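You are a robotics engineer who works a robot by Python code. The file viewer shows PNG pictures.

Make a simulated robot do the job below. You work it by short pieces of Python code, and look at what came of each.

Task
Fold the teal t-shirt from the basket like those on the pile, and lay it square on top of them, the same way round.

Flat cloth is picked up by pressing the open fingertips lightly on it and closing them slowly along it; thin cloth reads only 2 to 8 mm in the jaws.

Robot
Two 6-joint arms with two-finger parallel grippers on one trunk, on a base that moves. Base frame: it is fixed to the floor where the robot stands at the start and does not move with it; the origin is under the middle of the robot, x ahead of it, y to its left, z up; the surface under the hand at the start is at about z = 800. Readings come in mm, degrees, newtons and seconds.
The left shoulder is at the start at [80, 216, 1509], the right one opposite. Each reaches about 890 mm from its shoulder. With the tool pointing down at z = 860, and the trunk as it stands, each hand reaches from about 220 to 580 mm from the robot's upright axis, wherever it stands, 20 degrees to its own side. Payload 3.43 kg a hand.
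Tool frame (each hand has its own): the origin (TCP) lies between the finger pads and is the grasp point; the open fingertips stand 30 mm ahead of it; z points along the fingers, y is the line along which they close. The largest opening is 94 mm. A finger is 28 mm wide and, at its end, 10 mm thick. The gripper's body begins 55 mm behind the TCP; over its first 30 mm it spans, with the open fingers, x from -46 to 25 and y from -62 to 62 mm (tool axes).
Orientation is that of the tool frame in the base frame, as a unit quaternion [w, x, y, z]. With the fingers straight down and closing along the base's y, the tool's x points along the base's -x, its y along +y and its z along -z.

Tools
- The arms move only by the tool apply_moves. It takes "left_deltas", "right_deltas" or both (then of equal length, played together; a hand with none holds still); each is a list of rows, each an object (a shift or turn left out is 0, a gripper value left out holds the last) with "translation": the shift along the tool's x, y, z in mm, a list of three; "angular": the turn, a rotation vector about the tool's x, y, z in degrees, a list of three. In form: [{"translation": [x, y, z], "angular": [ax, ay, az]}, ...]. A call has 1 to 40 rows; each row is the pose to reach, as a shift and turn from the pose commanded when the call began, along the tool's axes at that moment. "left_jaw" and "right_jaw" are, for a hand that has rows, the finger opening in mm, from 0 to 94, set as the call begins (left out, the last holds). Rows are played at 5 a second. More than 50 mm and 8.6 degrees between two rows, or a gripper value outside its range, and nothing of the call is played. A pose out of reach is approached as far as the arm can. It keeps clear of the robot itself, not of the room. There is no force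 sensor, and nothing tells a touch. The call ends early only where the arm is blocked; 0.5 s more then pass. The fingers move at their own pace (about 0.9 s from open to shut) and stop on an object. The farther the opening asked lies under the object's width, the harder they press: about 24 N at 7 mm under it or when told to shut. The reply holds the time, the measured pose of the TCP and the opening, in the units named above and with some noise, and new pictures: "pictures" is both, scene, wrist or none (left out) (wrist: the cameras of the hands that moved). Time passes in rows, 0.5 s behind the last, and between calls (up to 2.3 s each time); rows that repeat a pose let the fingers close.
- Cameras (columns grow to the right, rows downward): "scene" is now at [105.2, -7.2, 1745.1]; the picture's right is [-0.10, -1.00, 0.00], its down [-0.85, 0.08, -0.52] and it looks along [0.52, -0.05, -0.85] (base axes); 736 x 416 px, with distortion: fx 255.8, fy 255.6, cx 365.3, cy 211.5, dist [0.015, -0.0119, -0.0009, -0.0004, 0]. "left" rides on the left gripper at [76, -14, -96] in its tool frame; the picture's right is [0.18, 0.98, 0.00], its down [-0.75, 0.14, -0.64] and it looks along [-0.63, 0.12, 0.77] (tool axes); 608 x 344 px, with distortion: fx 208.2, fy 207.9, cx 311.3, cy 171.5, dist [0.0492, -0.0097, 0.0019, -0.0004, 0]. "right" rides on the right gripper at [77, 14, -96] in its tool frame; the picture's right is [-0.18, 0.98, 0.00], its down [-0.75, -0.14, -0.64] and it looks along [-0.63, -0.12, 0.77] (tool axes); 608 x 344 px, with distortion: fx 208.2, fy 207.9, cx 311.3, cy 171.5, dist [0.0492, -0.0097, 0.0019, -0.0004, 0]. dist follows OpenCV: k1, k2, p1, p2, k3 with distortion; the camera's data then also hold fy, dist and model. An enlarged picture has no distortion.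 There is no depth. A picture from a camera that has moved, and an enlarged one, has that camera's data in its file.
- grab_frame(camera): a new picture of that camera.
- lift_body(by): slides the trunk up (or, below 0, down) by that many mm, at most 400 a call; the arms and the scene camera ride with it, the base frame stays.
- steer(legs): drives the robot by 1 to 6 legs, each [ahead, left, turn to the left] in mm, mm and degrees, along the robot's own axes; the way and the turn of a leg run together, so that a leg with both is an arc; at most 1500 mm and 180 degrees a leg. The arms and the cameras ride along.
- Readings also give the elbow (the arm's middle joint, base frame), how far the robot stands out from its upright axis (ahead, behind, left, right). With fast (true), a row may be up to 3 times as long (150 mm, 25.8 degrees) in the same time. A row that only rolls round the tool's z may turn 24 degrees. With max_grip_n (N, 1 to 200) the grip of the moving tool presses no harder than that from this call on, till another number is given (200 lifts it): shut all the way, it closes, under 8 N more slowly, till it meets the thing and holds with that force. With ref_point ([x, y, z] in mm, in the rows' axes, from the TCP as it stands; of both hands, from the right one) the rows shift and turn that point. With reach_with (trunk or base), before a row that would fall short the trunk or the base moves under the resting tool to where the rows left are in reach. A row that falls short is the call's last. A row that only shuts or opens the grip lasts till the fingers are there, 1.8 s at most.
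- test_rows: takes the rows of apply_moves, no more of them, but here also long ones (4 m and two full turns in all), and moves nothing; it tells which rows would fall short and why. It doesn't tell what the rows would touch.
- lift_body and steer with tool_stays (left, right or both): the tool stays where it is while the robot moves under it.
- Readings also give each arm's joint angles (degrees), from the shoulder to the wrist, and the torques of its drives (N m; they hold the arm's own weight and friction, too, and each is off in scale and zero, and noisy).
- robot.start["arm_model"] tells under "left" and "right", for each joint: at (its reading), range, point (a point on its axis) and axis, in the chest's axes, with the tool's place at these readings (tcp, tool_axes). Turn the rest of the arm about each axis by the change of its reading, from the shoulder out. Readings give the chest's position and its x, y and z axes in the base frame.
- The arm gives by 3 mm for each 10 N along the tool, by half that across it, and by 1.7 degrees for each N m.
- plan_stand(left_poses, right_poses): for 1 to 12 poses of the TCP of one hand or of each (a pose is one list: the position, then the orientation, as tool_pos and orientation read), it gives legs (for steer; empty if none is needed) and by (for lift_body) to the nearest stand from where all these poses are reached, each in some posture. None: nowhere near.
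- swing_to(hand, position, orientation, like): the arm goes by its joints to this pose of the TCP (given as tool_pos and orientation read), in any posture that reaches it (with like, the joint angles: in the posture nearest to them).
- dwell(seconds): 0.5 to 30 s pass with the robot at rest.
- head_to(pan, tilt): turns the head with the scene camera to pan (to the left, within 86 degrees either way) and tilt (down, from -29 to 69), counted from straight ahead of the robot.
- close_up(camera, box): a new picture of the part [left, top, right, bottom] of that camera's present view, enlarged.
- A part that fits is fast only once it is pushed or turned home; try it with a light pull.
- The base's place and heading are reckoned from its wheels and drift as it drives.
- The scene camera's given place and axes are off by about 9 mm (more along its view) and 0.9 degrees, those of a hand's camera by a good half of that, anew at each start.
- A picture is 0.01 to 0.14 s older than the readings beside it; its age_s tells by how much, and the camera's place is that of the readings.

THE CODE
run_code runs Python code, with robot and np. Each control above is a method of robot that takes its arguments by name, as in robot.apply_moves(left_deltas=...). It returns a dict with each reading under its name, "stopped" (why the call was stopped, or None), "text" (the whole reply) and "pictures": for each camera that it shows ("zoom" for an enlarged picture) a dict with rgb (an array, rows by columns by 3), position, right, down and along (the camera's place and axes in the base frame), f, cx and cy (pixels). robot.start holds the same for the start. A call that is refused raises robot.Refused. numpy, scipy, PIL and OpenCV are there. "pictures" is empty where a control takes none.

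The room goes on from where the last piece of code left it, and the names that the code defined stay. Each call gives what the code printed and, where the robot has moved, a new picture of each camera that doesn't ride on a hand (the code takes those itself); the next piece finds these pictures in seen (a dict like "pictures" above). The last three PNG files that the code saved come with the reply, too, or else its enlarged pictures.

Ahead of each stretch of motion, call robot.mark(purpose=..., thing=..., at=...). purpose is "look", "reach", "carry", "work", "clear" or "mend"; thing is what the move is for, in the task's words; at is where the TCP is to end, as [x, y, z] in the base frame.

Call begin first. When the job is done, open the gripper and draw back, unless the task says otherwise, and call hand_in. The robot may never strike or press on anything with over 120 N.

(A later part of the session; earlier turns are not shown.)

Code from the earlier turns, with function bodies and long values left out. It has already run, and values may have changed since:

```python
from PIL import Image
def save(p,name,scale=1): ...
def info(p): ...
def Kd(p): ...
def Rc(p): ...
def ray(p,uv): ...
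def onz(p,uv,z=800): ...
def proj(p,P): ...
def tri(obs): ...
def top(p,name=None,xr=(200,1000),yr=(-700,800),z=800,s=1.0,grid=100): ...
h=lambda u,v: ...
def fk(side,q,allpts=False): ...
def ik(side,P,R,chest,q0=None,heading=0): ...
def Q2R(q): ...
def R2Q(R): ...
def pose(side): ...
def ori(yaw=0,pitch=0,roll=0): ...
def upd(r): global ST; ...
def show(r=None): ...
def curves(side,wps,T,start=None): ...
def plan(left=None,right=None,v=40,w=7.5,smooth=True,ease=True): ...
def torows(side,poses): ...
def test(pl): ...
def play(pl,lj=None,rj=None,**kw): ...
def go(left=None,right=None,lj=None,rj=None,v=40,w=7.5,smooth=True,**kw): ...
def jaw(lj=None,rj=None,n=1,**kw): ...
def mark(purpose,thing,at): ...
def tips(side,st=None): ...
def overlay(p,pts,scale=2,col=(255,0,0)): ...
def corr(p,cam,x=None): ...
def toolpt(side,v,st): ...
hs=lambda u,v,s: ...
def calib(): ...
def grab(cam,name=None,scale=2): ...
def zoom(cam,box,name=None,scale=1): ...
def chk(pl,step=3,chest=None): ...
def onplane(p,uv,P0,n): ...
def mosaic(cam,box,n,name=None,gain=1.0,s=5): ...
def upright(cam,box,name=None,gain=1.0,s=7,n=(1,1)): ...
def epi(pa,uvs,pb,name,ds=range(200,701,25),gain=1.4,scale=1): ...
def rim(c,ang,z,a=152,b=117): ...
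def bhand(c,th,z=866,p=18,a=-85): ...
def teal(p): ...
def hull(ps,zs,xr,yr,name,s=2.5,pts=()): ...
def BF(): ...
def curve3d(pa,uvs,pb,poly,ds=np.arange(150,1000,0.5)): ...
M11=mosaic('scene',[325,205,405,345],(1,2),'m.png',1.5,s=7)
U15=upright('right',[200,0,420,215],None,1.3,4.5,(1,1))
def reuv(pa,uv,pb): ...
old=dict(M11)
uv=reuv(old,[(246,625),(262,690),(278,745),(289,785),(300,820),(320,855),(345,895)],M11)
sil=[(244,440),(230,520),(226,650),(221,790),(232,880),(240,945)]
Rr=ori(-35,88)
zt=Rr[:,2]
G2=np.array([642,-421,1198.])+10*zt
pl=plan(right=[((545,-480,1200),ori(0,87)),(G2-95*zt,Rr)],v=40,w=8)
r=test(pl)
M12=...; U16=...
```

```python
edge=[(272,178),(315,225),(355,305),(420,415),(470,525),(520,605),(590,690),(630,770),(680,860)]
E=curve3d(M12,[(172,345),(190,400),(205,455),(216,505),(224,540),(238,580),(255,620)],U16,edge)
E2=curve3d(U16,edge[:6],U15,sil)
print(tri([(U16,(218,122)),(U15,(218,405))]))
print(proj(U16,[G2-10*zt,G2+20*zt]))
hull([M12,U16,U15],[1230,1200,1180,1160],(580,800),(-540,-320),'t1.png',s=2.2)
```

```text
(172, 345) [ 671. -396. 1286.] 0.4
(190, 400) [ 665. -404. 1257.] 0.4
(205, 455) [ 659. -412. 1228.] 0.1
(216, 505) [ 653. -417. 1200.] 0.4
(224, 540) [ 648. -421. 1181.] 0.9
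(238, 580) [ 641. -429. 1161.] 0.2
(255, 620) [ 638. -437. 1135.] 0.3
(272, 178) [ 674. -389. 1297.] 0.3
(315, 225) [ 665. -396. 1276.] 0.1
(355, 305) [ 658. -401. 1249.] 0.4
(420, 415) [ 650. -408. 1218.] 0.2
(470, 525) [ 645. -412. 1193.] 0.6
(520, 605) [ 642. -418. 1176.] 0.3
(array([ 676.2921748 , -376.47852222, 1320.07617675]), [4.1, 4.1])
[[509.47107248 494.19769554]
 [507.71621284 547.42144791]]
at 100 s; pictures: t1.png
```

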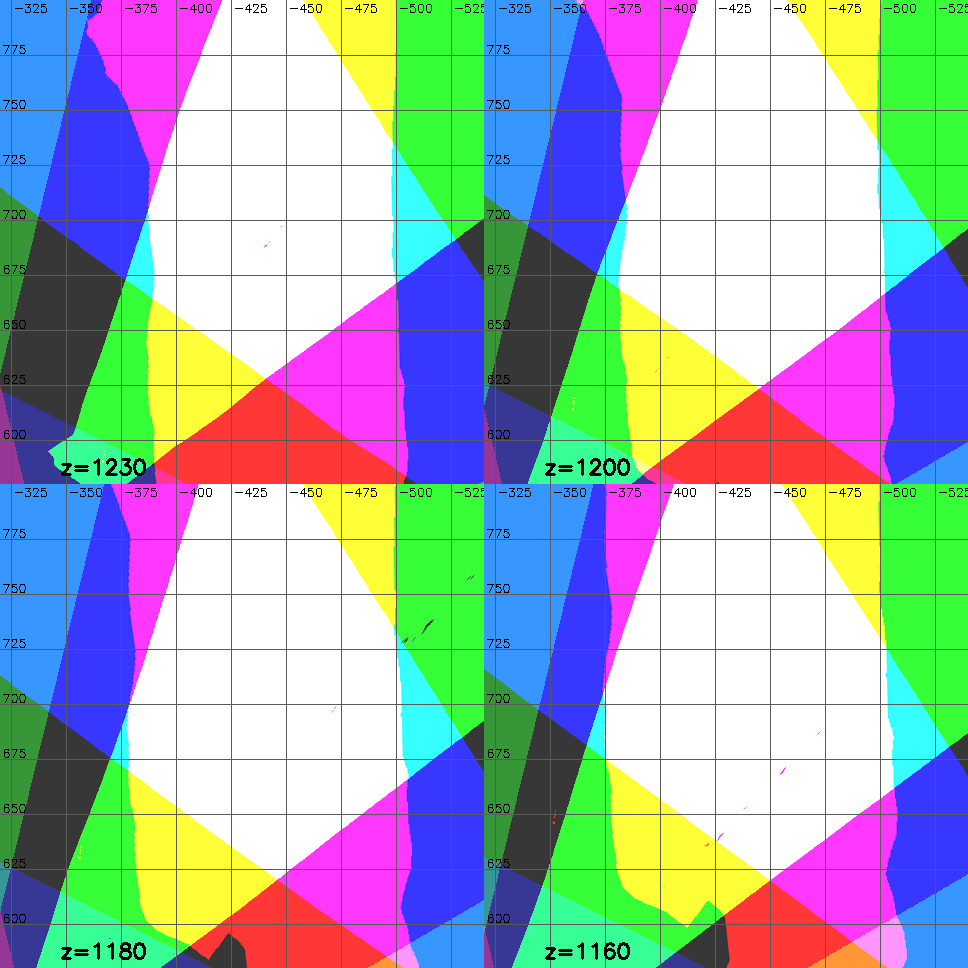

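```python
Rr=ori(-42,88); zt=Rr[:,2]; G2=np.array([647,-422,1196.])-3*zt
pl=plan(right=[(G2-45*zt,Rr),(G2,Rr)],v=25,w=6); r=test(pl)
if 'every row' in r['text']:
    play(pl,rj=66); show()
    M12=mosaic('scene',[315,235,405,345],(1,1),'m.png',1.5,s=6)
    U17=upright('right',[170,0,450,215],'u.png',1.5,3.5,(1,1))
```

```text
5 rows: every row is in reach
left [705.1, -423.3, 1544.1] open 7.0 q [-18.9, 67.2, 0.0, 92.7, -4.7, -114.2, 92.4] tq [-0.3, 21.77, -0.85, 4.59, -0.03, 1.09, -0.06] elb [419.8, -363.2, 1402.9]
right [644.6, -420.7, 1195.3] open 65.8 q [-43.9, 37.0, 0.0, 53.0, -87.7, -89.7, 89.6] tq [-0.05, 12.17, -0.2, 6.94, -1.15, 0.06, -0.09] elb [277.7, -518.1, 1240.2]
t 101.6 chest [17.5, -494.1, 1509.0] base [18.9, -490.6, 3.9] head [0.1, 32.1]
at 103 s; pictures: scene, m.png, u.png
```

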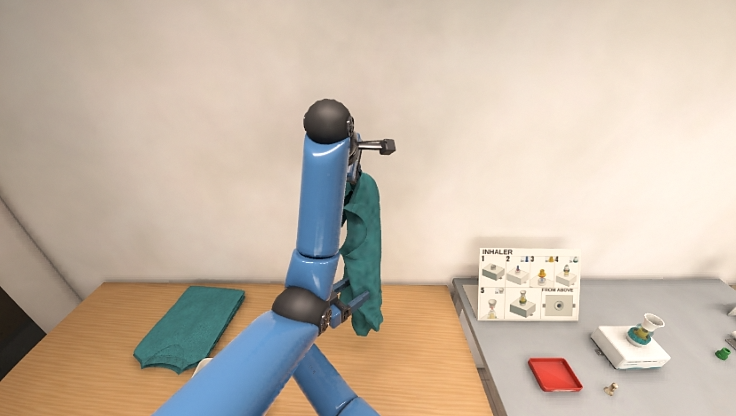

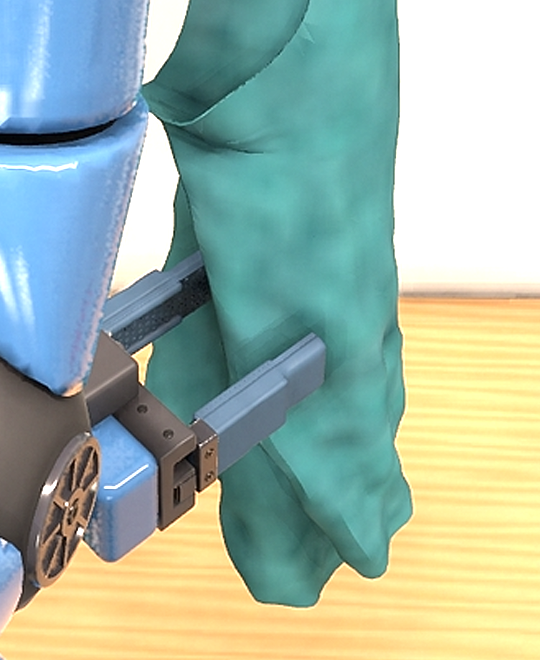

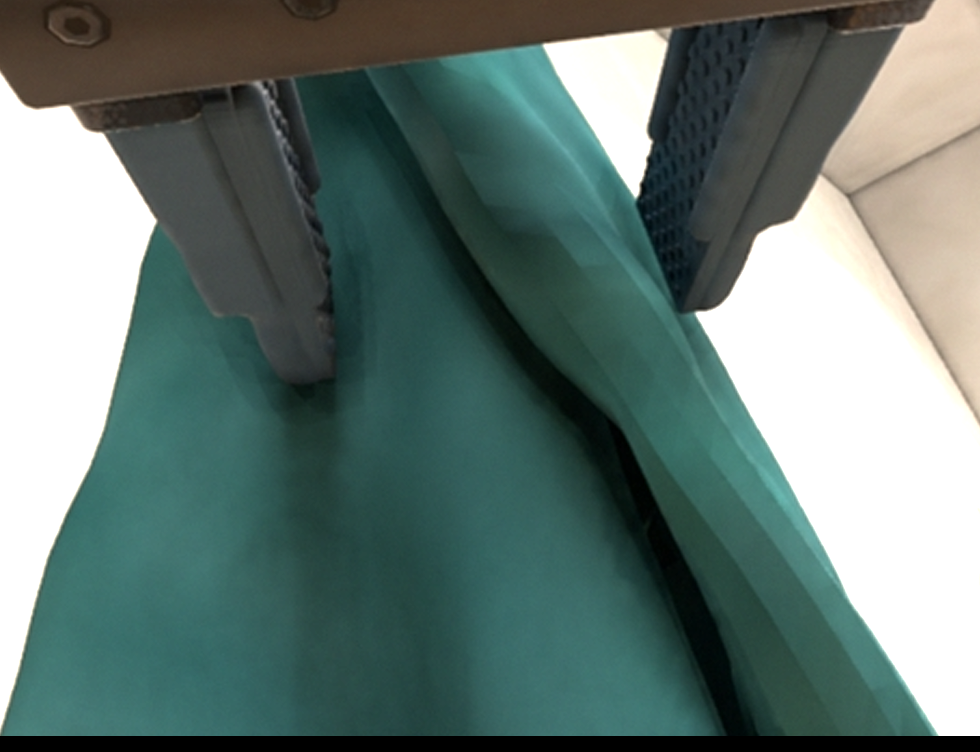

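```python
P,R=pose('right'); Pn=P-7*R[:,2]-5*R[:,1]
play({'right':[(Pn,R)]*4},rj=0); show()
M12=mosaic('scene',[315,235,405,345],(1,1),'m.png',1.5,s=6)
U17=upright('right',[170,0,450,215],'u.png',1.5,3.5,(1,1))
```

```text
left [703.2, -424.2, 1543.0] open 7.0 q [-18.9, 67.2, 0.0, 92.7, -4.7, -114.2, 92.4] tq [-0.36, 21.78, -0.92, 4.75, 0.03, 1.08, -0.06] elb [419.8, -363.2, 1402.9]
right [635.5, -420.6, 1196.7] open 6.2 q [-44.6, 35.9, 0.0, 54.9, -87.9, -90.4, 89.0] tq [-0.34, 11.8, 0.05, 7.07, -1.16, 0.01, 0.03] elb [274.6, -520.4, 1238.3]
t 104.6 chest [17.4, -493.6, 1509.0] base [19.0, -490.5, 3.9] head [0.1, 32.1]
at 106 s; pictures: scene, m.png, u.png
```

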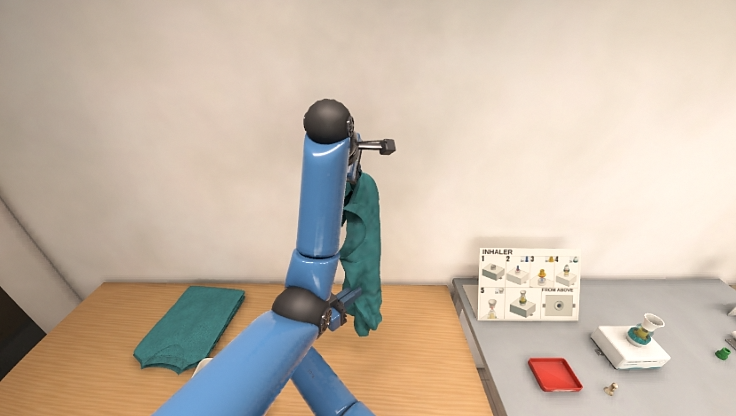

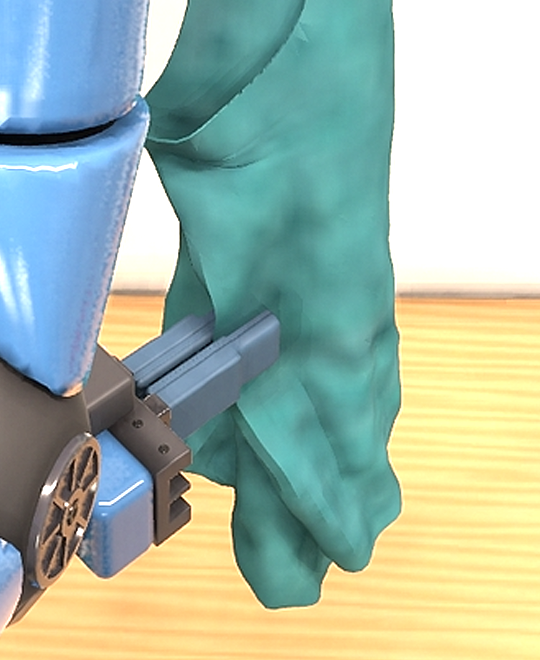

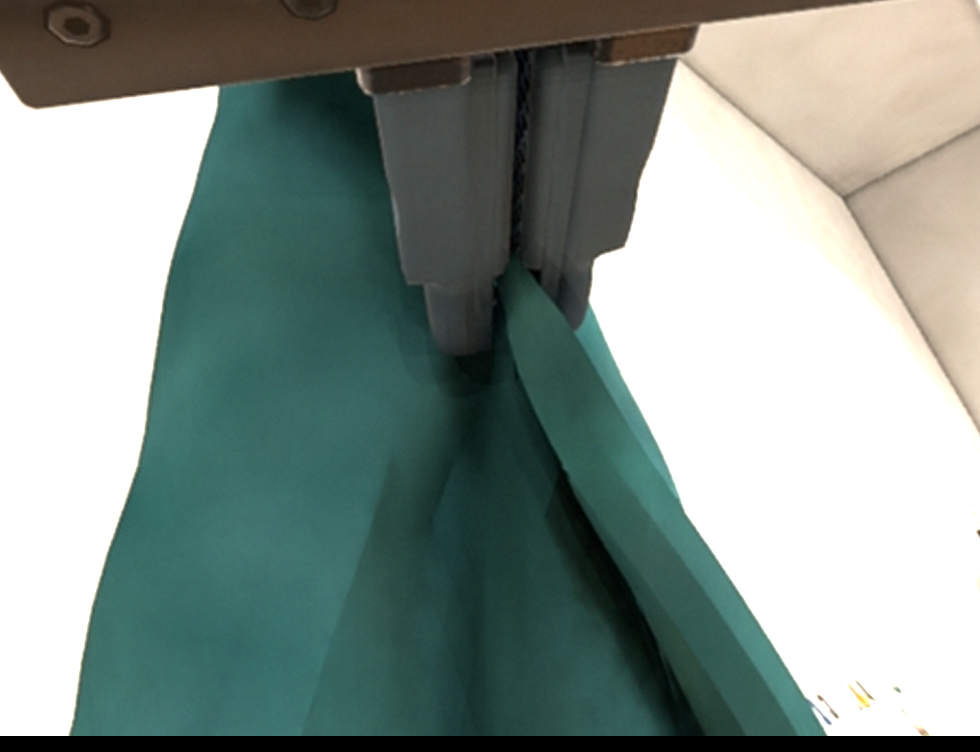

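```python
O0,RH0,HD0=BF()
def W(u,v,z): return O0+RH0@np.array([u,v,z],float)
def Wi(P): return (np.array(P,float)-O0)@RH0
def O(yaw=0,pitch=0,roll=0): return ori(HD0+yaw,pitch,roll)
def tip(P,R): return P+30*R[:,2]
print(Wi(pose('left')[0]),Wi(pose('right')[0]))
pl=plan(left=[(W(660,95,1560),O(-8,58,90)),(W(620,150,1570),O(-4,66,90)),(W(600,172,1570),O(0,70,90))],
        right=[(W(615,-60,1275),O(-22,84,25)),(W(600,-150,1430),O(-5,76,65)),(W(600,-172,1570),O(0,70,90))],v=38,w=7)
chk(pl,3); print([round(np.linalg.norm(tip(*a)-tip(*b))) for a,b in zip(pl['left'],pl['right'])]); r=test(pl)
```

```text
[ 687.12499735   19.61040581 1543.        ] [ 619.82662672   27.8067044  1196.7       ]
left 0 [ 700. -416. 1545.] [ -18.3   66.2    0.    94.7   -4.7 -114.1   92.1] 0.0 [ 418. -359. 1397.]
left 3 [ 682. -370. 1556.] [ -14.5   62.3    0.   105.4   -4.4 -113.7   91. ] 0.0 [ 415. -335. 1374.]
left 6 [ 662. -338. 1563.] [ -11.7   59.3    0.   113.4   -4.2 -113.2   90.6] 0.0 [ 410. -318. 1356.]
left 9 [ 643. -315. 1568.] [  -9.4   57.5    0.   119.4   -3.9 -113.8   90.2] 0.0 [ 406. -304. 1346.]
left 12 [ 624. -295. 1570.] [  -7.8   55.4    0.   124.9   -4.3 -113.7   90. ] 0.0 [ 401. -294. 1334.]
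left 15 [ 608. -280. 1570.] [  -7.1   53.4    0.   129.3   -6.7 -113.2   89.6] 0.0 [ 395. -290. 1323.]
left 16 [ 606. -278. 1570.] [  -7.    53.1    0.   130.    -7.2 -113.    89.6] 0.0 [ 394. -290. 1321.]
right 0 [ 636. -430. 1203.] [-43.9  32.5   0.   61.8 -87.8 -87.5  83.1] 0.0 [ 263. -536. 1223.]
right 3 [ 637. -482. 1246.] [-38.4  18.7   0.   92.7 -78.1 -71.   48.8] 0.0 [ 223. -602. 1178.]
right 6 [ 636. -529. 1300.] [-30.7  13.3   0.  113.1 -57.4 -62.8  10.2] 0.0 [ 210. -636. 1165.]
right 9 [ 630. -573. 1366.] [-21.8  15.4   0.  127.5 -34.5 -68.5 -30.4] 0.0 [ 231. -646. 1170.]
right 12 [ 628. -603. 1446.] [-13.7  28.    0.  134.5 -17.3 -88.  -63.1] 0.0 [ 305. -642. 1206.]
right 15 [ 629. -620. 1552.] [  -8.6   49.3    0.   131.4   -9.1 -109.9  -87.1] 0.0 [ 403. -639. 1301.]
right 16 [ 629. -621. 1570.] [  -8.    53.1    0.   129.8   -8.2 -112.9  -90.4] 0.0 [ 417. -639. 1321.]
[330, 325, 323, 321, 320, 320, 320, 321, 323, 326, 328, 330, 331, 333, 336, 341, 344]
17 rows: every row is in reach
at 106 s; pictures: scene
```

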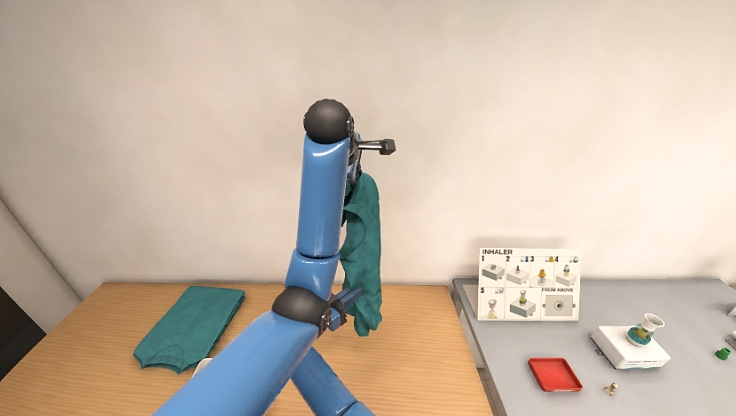

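```python
mark('work','teal t-shirt',W(600,-172,1570)); play(pl); show()
M13=mosaic('scene',[215,130,515,400],(2,3),'m.png',1.3,s=3.6)
```

```text
left [607.7, -279.4, 1571.6] open 6.8 q [-7.3, 53.3, 0.0, 129.9, -7.6, -113.0, 89.5] tq [-0.22, 17.47, -0.86, 1.72, -0.03, 1.24, -0.07] elb [397.9, -291.7, 1323.0]
right [630.6, -620.2, 1571.6] open 6.2 q [-8.1, 53.5, 0.0, 129.6, -8.3, -113.1, -90.5] tq [0.27, 11.04, 0.0, 2.11, -0.1, 1.44, -0.04] elb [417.3, -637.1, 1321.7]
t 109.7 chest [17.3, -493.9, 1509.0] base [18.9, -490.5, 3.9] head [0.1, 32.1]
at 113 s; pictures: scene, m.png
```

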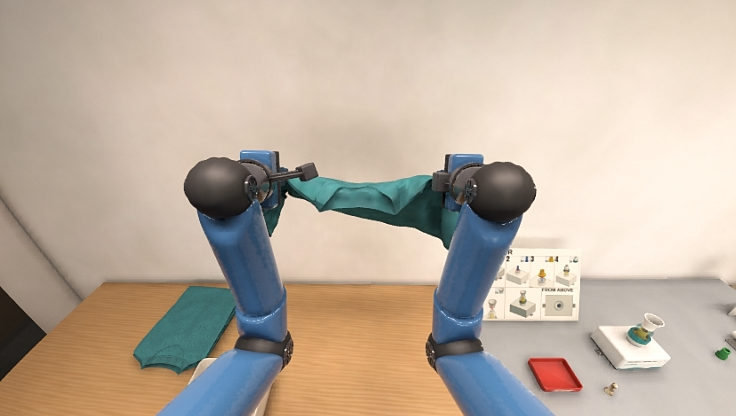

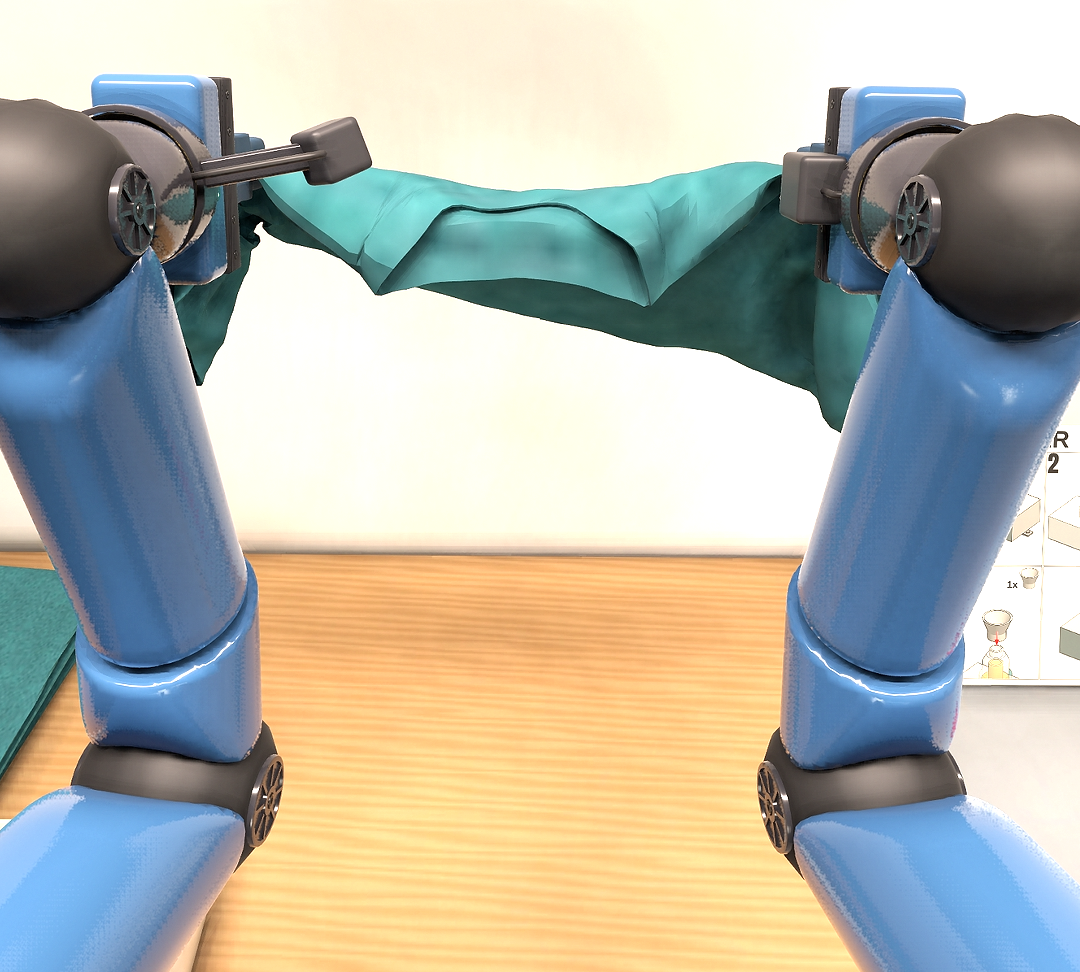

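```python
def rot90(cam,box,name,gain=1.5,s=3,n=(1,1),k=1):
    V=mosaic(cam,box,n,None,1,s); Image.fromarray(np.rot90(np.clip(V['rgb']*float(gain),0,255).astype(np.uint8),k)).save(name); return V
A=rot90('right',[0,0,608,230],'u.png',1.5,2.2,(2,1),-1)
B=rot90('left',[0,0,608,230],'u2.png',1.5,2.2,(2,1),-1)
```

```text
at 113 s; pictures: u.png, u2.png
```

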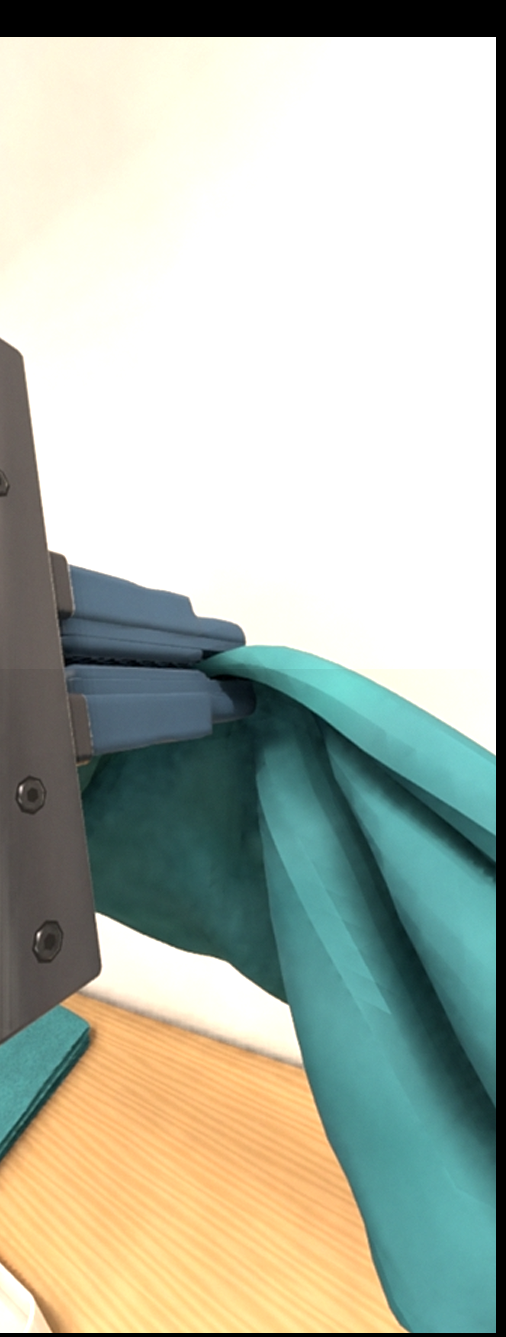

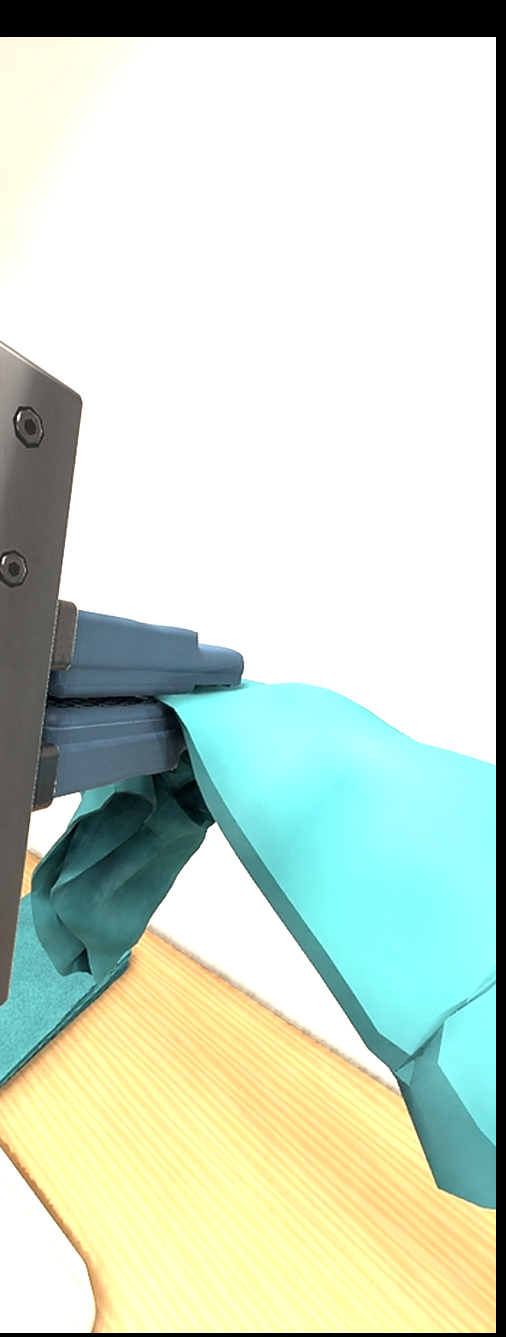

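```python
A=rot90('right',[265,70,385,160],'u.png',1.9,8,(1,1),-1)
```

```text
at 113 s; pictures: u.png
```

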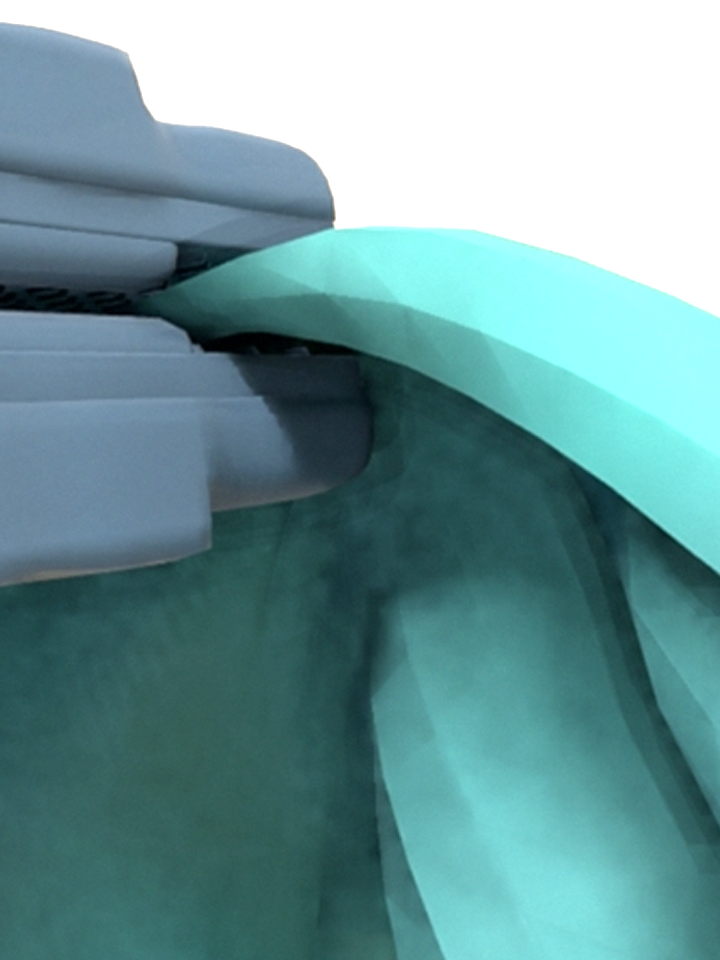

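```python
mark('mend','teal t-shirt',W(600,-192,1570))
P,R=pose('right')
play({'right':[(P+RH0@[0,-d,0],R) for d in(3,7,11,15,19,20)]},rj=0,max_grip_n=3); show()
A=rot90('right',[200,0,500,200],'u.png',1.7,3,(1,1),-1)
```

```text
left [607.8, -279.5, 1571.6] open 6.8 q [-7.3, 53.4, 0.0, 129.9, -7.6, -113.0, 89.6] tq [0.08, 17.0, -0.95, 1.83, -0.14, 1.26, -0.09] elb [397.9, -291.7, 1323.0]
right [632.0, -640.3, 1570.6] open 6.2 q [-4.8, 53.5, 0.0, 129.9, -4.9, -113.4, -90.2] tq [0.86, 11.58, 0.14, 2.22, -0.1, 1.23, -0.08] elb [420.5, -659.0, 1325.6]
t 115.3 chest [17.4, -493.9, 1509.0] base [18.9, -490.5, 3.9] head [0.1, 32.1]
at 115 s; pictures: scene, u.png
```

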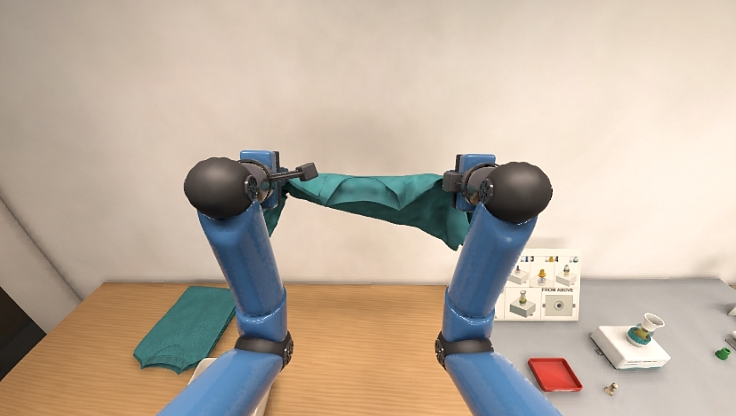

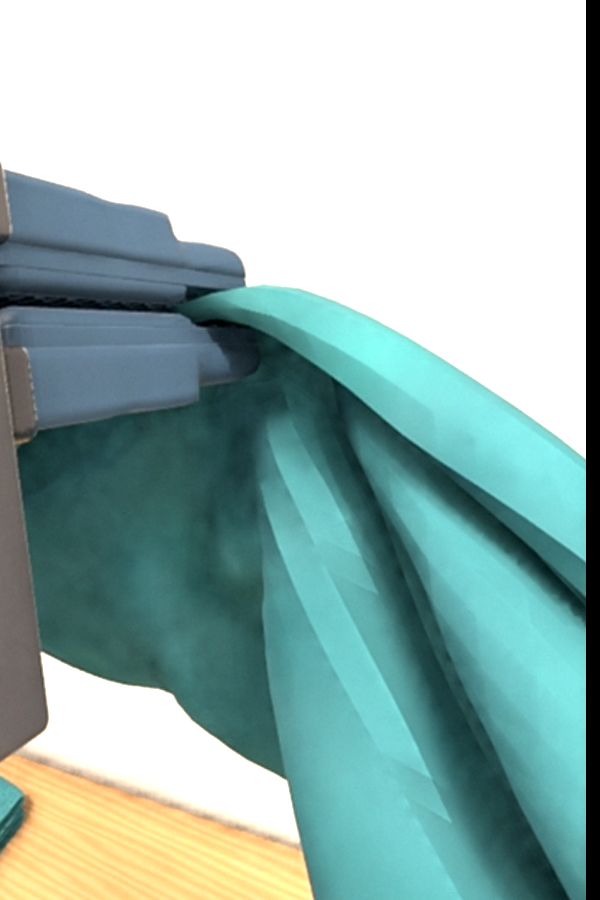

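```python
Rr=ori(-48,88)
pl=plan(left=[(W(625,140,1570),O(-4,66,90)),(W(665,85,1560),O(-8,56,90)),((705,-405,1545),ori(-9,46,90))],
        right=[(W(600,-150,1430),O(-5,76,65)),(W(615,-55,1275),O(-22,84,25)),((636,-400,1197),Rr)],v=40,w=7.5)
r=test(pl)
if 'every row' in r['text']:
    mark('mend','teal t-shirt',(636,-400,1197)); play(pl); 
    P,R=pose('right'); jaw(rj=24,max_grip_n=200); show()
    U17=upright('right',[170,0,450,215],'u.png',1.7,3.5,(1,1))
    M12=mosaic('scene',[315,235,405,345],(1,1),'m.png',1.5,s=6)
```

```text
17 rows: every row is in reach
left [703.1, -404.8, 1544.8] open 6.8 q [-16.8, 66.7, 0.0, 94.4, -3.1, -114.8, 91.6] tq [-0.48, 21.7, -0.83, 4.43, 0.04, 1.07, -0.06] elb [421.0, -349.2, 1398.8]
right [633.9, -401.5, 1196.7] open 23.3 q [-45.8, 45.5, 0.0, 37.3, -86.8, -97.4, 97.4] tq [-0.18, 13.37, -0.22, 6.58, -1.11, -0.19, -0.07] elb [296.3, -484.4, 1282.6]
t 120.2 chest [17.1, -492.6, 1508.5] base [19.0, -490.5, 3.9] head [0.1, 32.1]
at 122 s; pictures: scene, u.png, m.png
```

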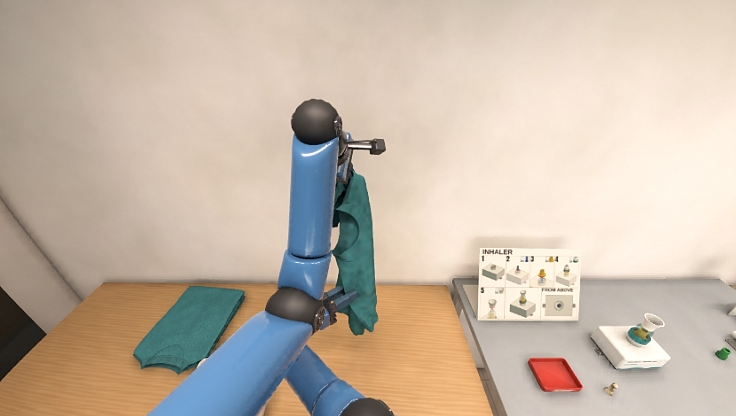

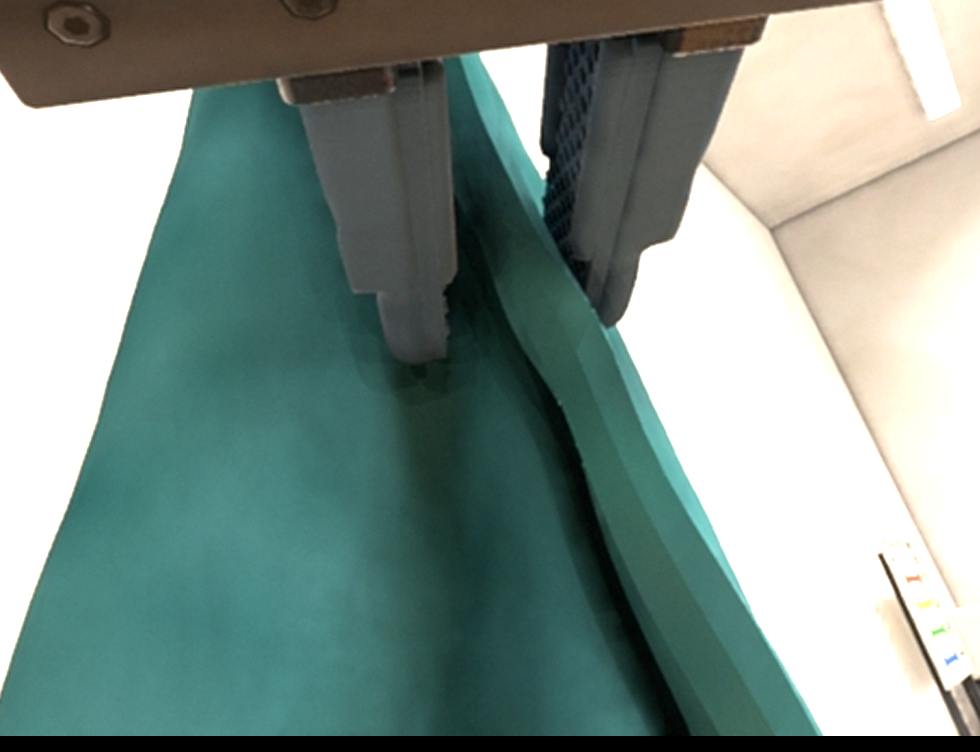

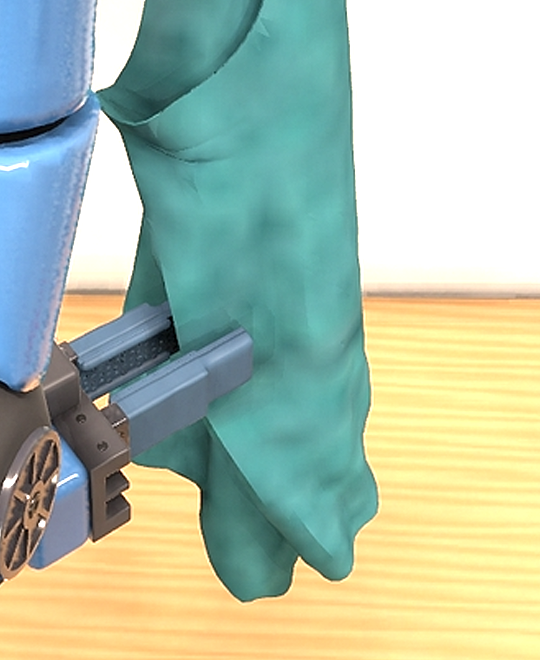

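```python
P,R=pose('right'); Pn=P-12*R[:,2]
play({'right':[(Pn,R)]}); show()
U18=upright('right',[240,50,390,180],'u.png',2.0,6,(1,1))
M12=mosaic('scene',[325,270,375,320],(1,1),'m.png',1.6,s=12)
```

```text
left [703.1, -404.3, 1544.8] open 6.8 q [-16.8, 66.7, 0.0, 94.4, -3.1, -114.8, 91.6] tq [-0.52, 21.51, -0.94, 4.54, 0.09, 1.07, -0.04] elb [421.0, -349.2, 1398.8]
right [626.1, -390.9, 1197.6] open 23.3 q [-47.0, 46.5, 0.0, 35.6, -86.5, -98.5, 98.2] tq [0.09, 12.9, -0.22, 6.66, -1.18, -0.22, -0.01] elb [295.4, -477.7, 1284.1]
t 123.0 chest [17.1, -492.2, 1508.5] base [18.9, -490.5, 3.9] head [0.1, 32.1]
at 124 s; pictures: scene, u.png, m.png
```

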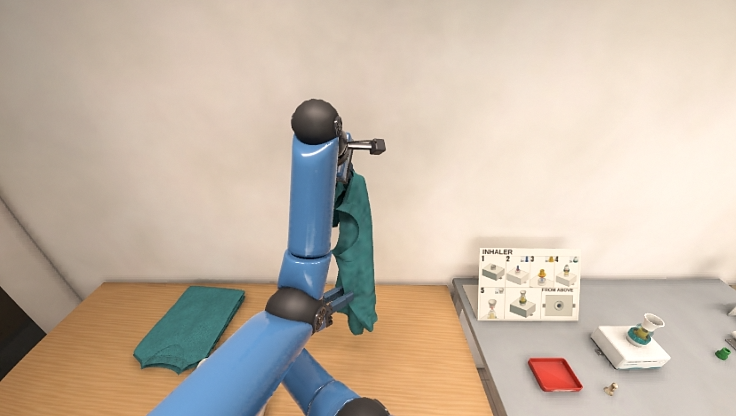

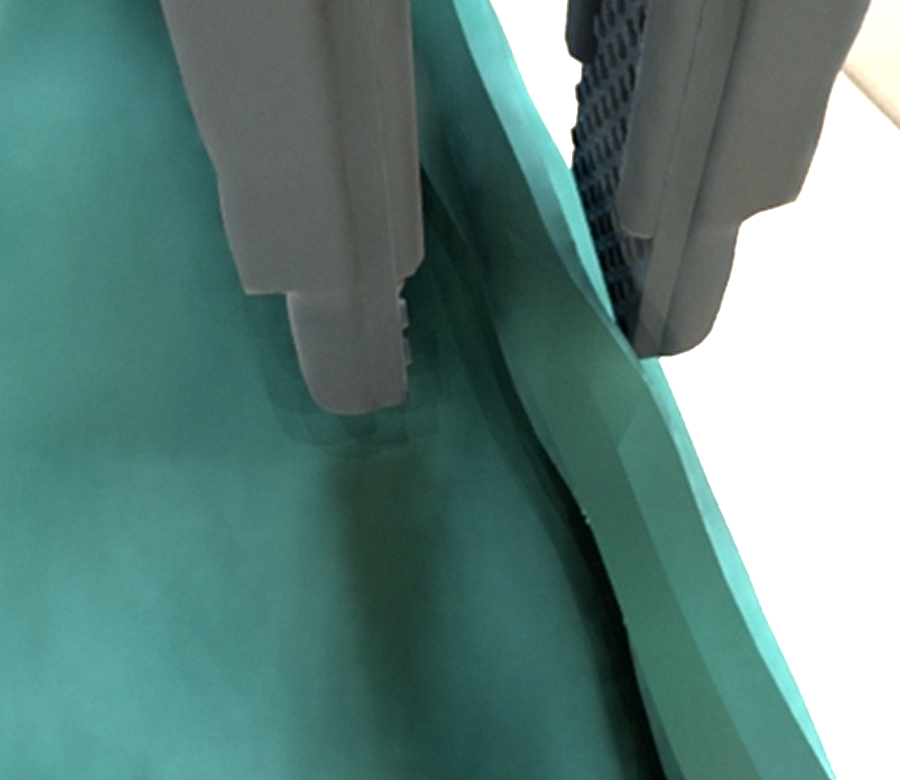

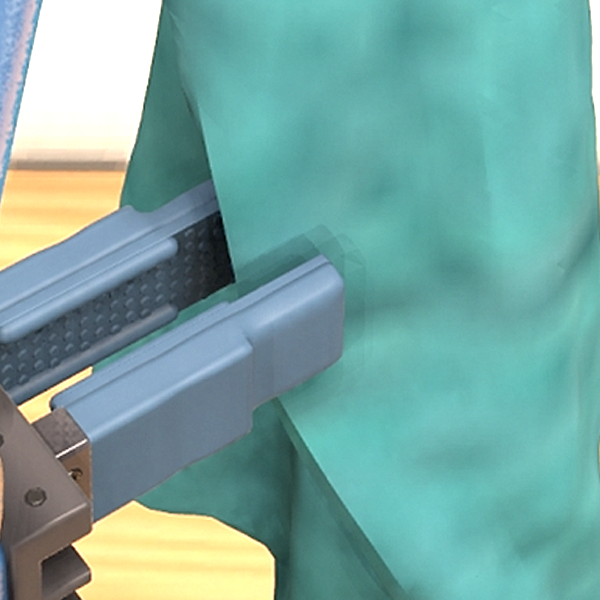

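```python
jaw(rj=0); show()
mark('work','teal t-shirt',W(600,-175,1570))
pl=plan(left=[(W(675,75,1555),O(-9,53,90))],right=[(W(595,-30,1255),O(-30,85,18))],v=35,w=7); test(pl); play(pl); show()
U18=upright('right',[170,0,450,215],'u.png',1.7,3.5,(1,1))
M12=mosaic('scene',[300,170,440,345],(1,2),'m.png',1.5,s=5)
```

```text
left [703.2, -404.6, 1544.7] open 6.8 q [-16.8, 66.7, 0.0, 94.4, -3.1, -114.8, 91.6] tq [-0.45, 21.51, -0.86, 4.54, 0.04, 1.07, -0.06] elb [421.0, -349.2, 1398.8]
right [627.8, -389.9, 1196.6] open 2.5 q [-46.9, 46.6, 0.0, 35.5, -86.5, -98.4, 98.2] tq [-0.33, 12.97, 0.3, 6.81, -1.11, -0.22, -0.02] elb [295.4, -477.7, 1284.1]
t 125.3 chest [17.2, -492.4, 1508.5] base [18.9, -490.5, 3.9] head [0.1, 32.1]
6 rows: every row is in reach
left [689.1, -367.5, 1555.5] open 6.8 q [-14.4, 63.6, 0.0, 103.2, -4.9, -114.3, 91.2] tq [-0.45, 21.16, -0.82, 3.69, 0.05, 1.17, -0.06] elb [416.6, -334.0, 1378.4]
right [614.1, -481.2, 1256.8] open 2.5 q [-40.4, 17.0, 0.0, 98.0, -76.9, -74.5, 44.5] tq [-0.71, 9.36, -0.03, 6.82, -1.08, 0.5, 0.04] elb [210.7, -601.8, 1172.7]
t 127.4 chest [17.7, -492.0, 1508.5] base [18.9, -490.5, 3.9] head [0.1, 32.1]
at 129 s; pictures: scene, u.png, m.png
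```

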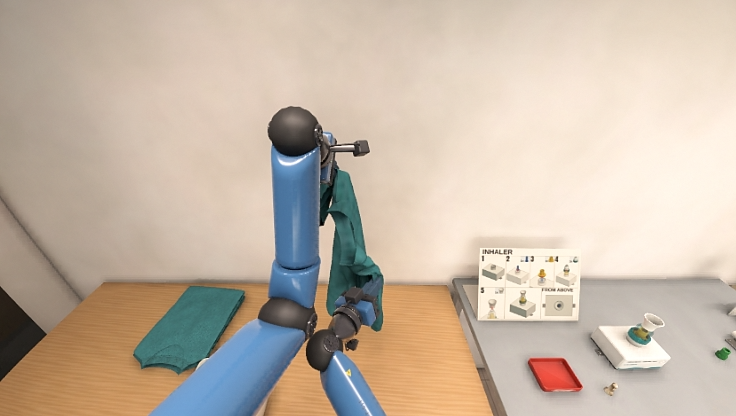

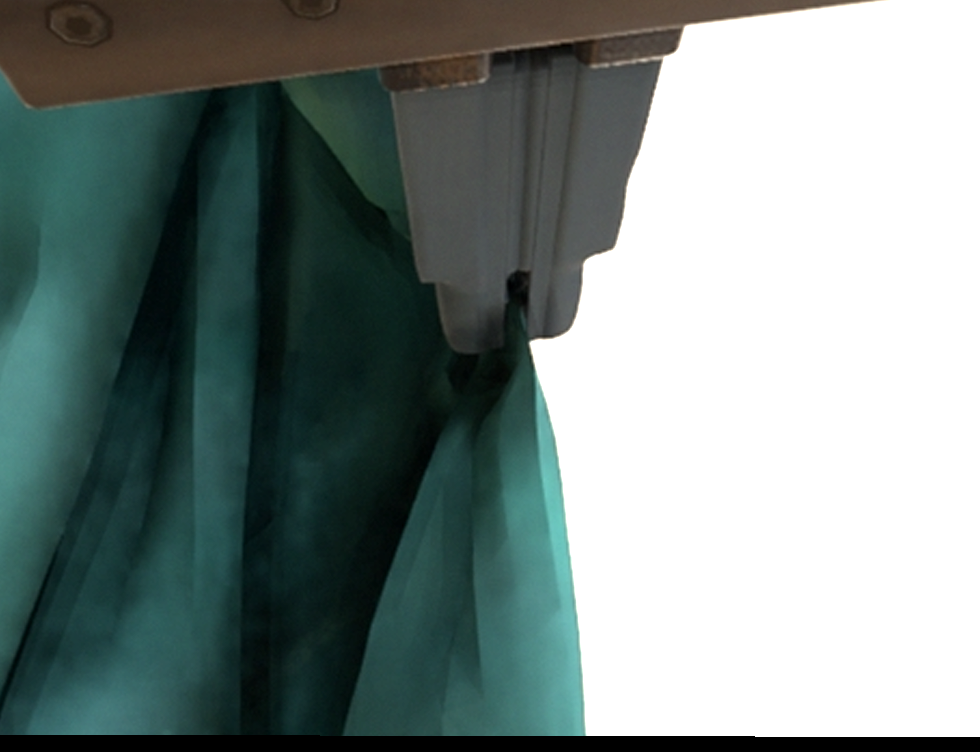

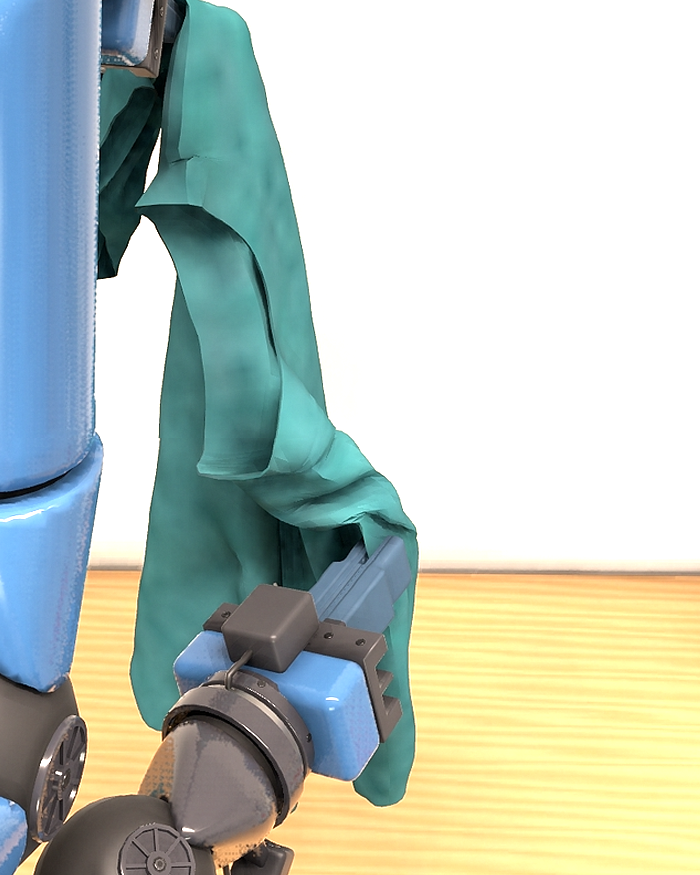

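```python
pl=plan(left=[(W(630,145,1570),O(-4,65,90)),(W(600,180,1570),O(0,70,90))],
        right=[(W(598,-145,1425),O(-5,76,65)),(W(600,-180,1570),O(0,70,90))],v=38,w=7)
r=test(pl); play(pl); show()
M13=mosaic('scene',[215,130,515,400],(2,3),'m.png',1.3,s=3.6)
```

```text
14 rows: every row is in reach
left [604.7, -272.4, 1568.6] open 6.9 q [-6.2, 52.9, 0.0, 130.4, -6.4, -113.2, 89.6] tq [-0.68, 17.75, -0.96, 1.62, -0.09, 1.38, -0.06] elb [395.4, -285.2, 1319.9]
right [629.4, -627.2, 1570.0] open 2.6 q [-7.2, 53.1, 0.0, 130.2, -7.6, -113.2, -90.9] tq [-0.87, 10.99, -0.25, 1.85, -0.13, 1.33, -0.05] elb [419.4, -645.4, 1320.7]
t 133.7 chest [17.2, -492.5, 1508.5] base [18.9, -490.5, 3.9] head [0.1, 32.1]
at 137 s; pictures: scene, m.png
```

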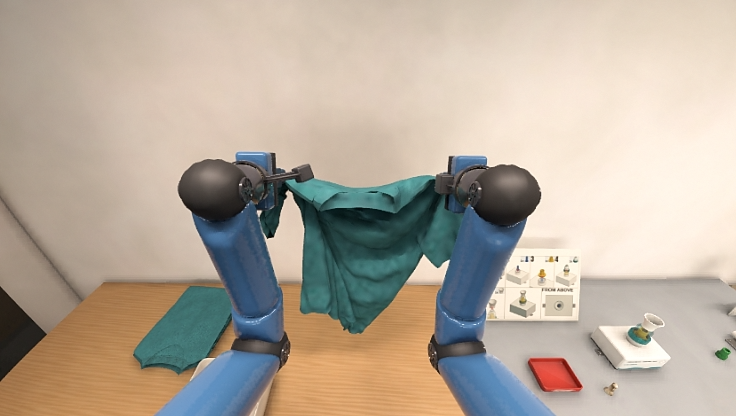

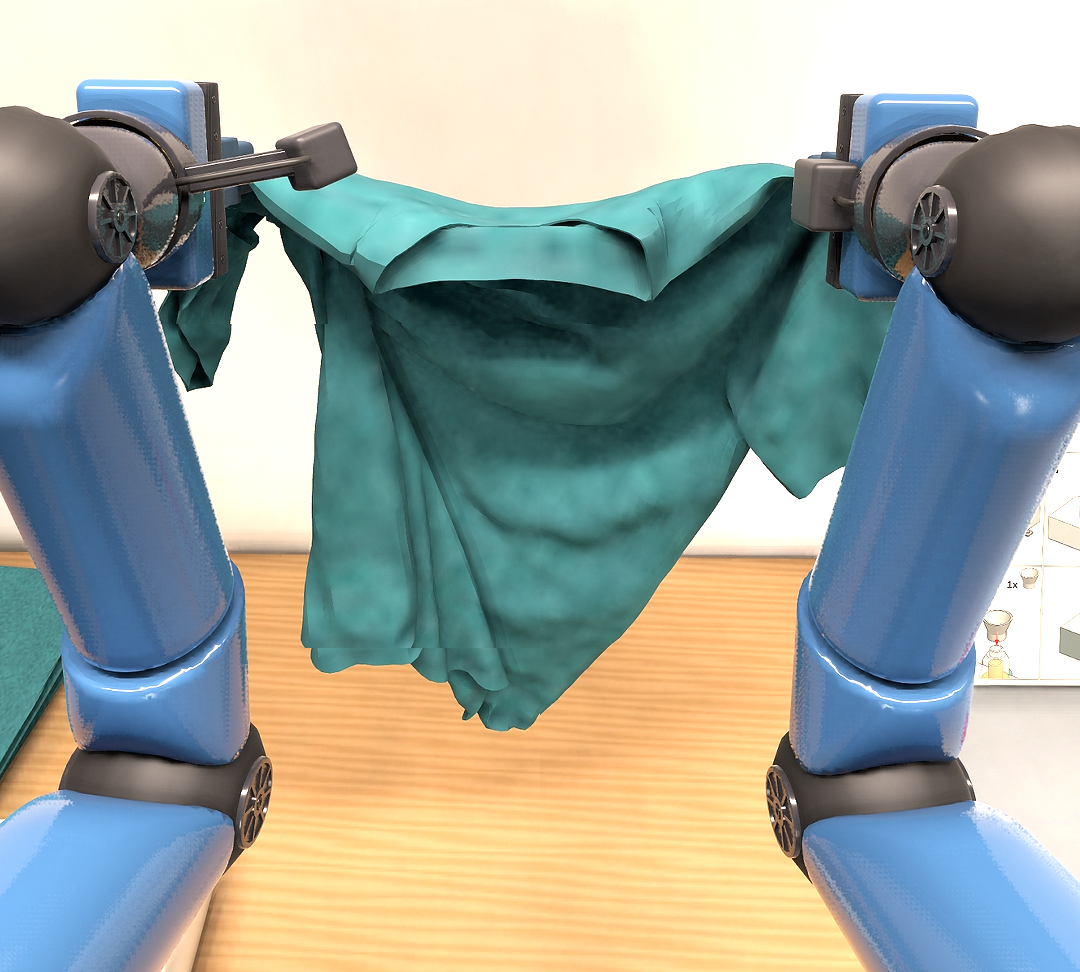

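```python
pl=plan(right=[(W(625,-140,1570),O(4,66,90)),(W(665,-85,1560),O(8,56,90)),(W(687,-38,1543),O(13,46,90))],
        left=[(W(600,150,1430),O(5,76,115)),(W(612,55,1275),O(22,84,155)),(W(617,-45,1200),O(48,88,180))],v=40,w=7.5)
chk(pl,5); r=test(pl)
if 'every row' in r['text']:
    mark('mend','teal t-shirt',W(617,-45,1200)); play(pl); show()
    A=mosaic('left',[150,0,470,215],(1,1),'u.png',1.7,3.5)
    M12=mosaic('scene',[320,160,440,345],(1,2),'m.png',1.5,s=5)
```

```text
left 0 [ 605. -275. 1549.] [  -7.    48.7    0.   132.    -7.5 -109.7   93.1] 0.0 [ 378. -288. 1297.]
left 5 [ 611. -321. 1379.] [-19.7  16.8   0.  129.8 -30.1 -71.3 142.4] 0.0 [ 217. -310. 1172.]
left 8 [ 621. -368. 1305.] [-27.1  13.1   0.  119.6 -44.5 -64.9 172. ] 30.6 [ 191. -319. 1164.]
left 9 [ 624. -386. 1284.] [-27.2  13.4   0.  118.7 -41.3 -65.7 172. ] 62.5 [ 192. -319. 1165.]
left 10 [ 627. -403. 1266.] [-27.5  13.5   0.  117.5 -39.6 -65.8 172. ] 94.8 [ 193. -320. 1165.]
left 11 [ 630. -421. 1248.] [-28.4  13.9   0.  115.9 -39.5 -65.8 172. ] 128.2 [ 194. -323. 1166.]
left 12 [ 632. -441. 1232.] [-29.3  14.4   0.  114.3 -39.3 -65.8 172. ] 161.5 [ 196. -326. 1167.]
left 13 [ 634. -461. 1218.] [-30.3  15.1   0.  112.7 -39.3 -65.9 172. ] 194.6 [ 199. -330. 1168.]
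left 14 [ 637. -483. 1205.] [-31.5  16.    0.  111.1 -39.5 -66.1 172. ] 227.5 [ 202. -335. 1170.]
left 15 [ 638. -493. 1200.] [-32.2  16.5   0.  110.3 -39.9 -66.5 172. ] 243.5 [ 204. -338. 1172.]
right 0 [ 632. -622. 1570.] [  -7.6   53.5    0.   129.    -7.6 -113.   -90.8] 0.0 [ 418. -640. 1323.]
right 5 [ 663. -571. 1569.] [ -11.6   57.8    0.   118.3   -6.3 -113.   -89.6] 0.0 [ 426. -615. 1347.]
right 10 [ 690. -525. 1559.] [ -14.8   62.3    0.   106.1   -5.7 -113.4  -88.6] 0.0 [ 431. -594. 1373.]
right 15 [ 707. -482. 1543.] [ -17.4   66.5    0.    94.    -3.5 -114.6  -88.4] 0.0 [ 435. -576. 1398.]
16 rows: left hand would fall short: row 9, 10, 11, 12, 13, 14, 15, 16 (row 9: joint 6 at its end (1 is at the shoulder); short by 26.0 mm and 7.0 degrees; another posture of the arm reaches the last pose; with reach_with the robot looks for a place from which the rows are in reach)
at 137 s; pictures: scene
```

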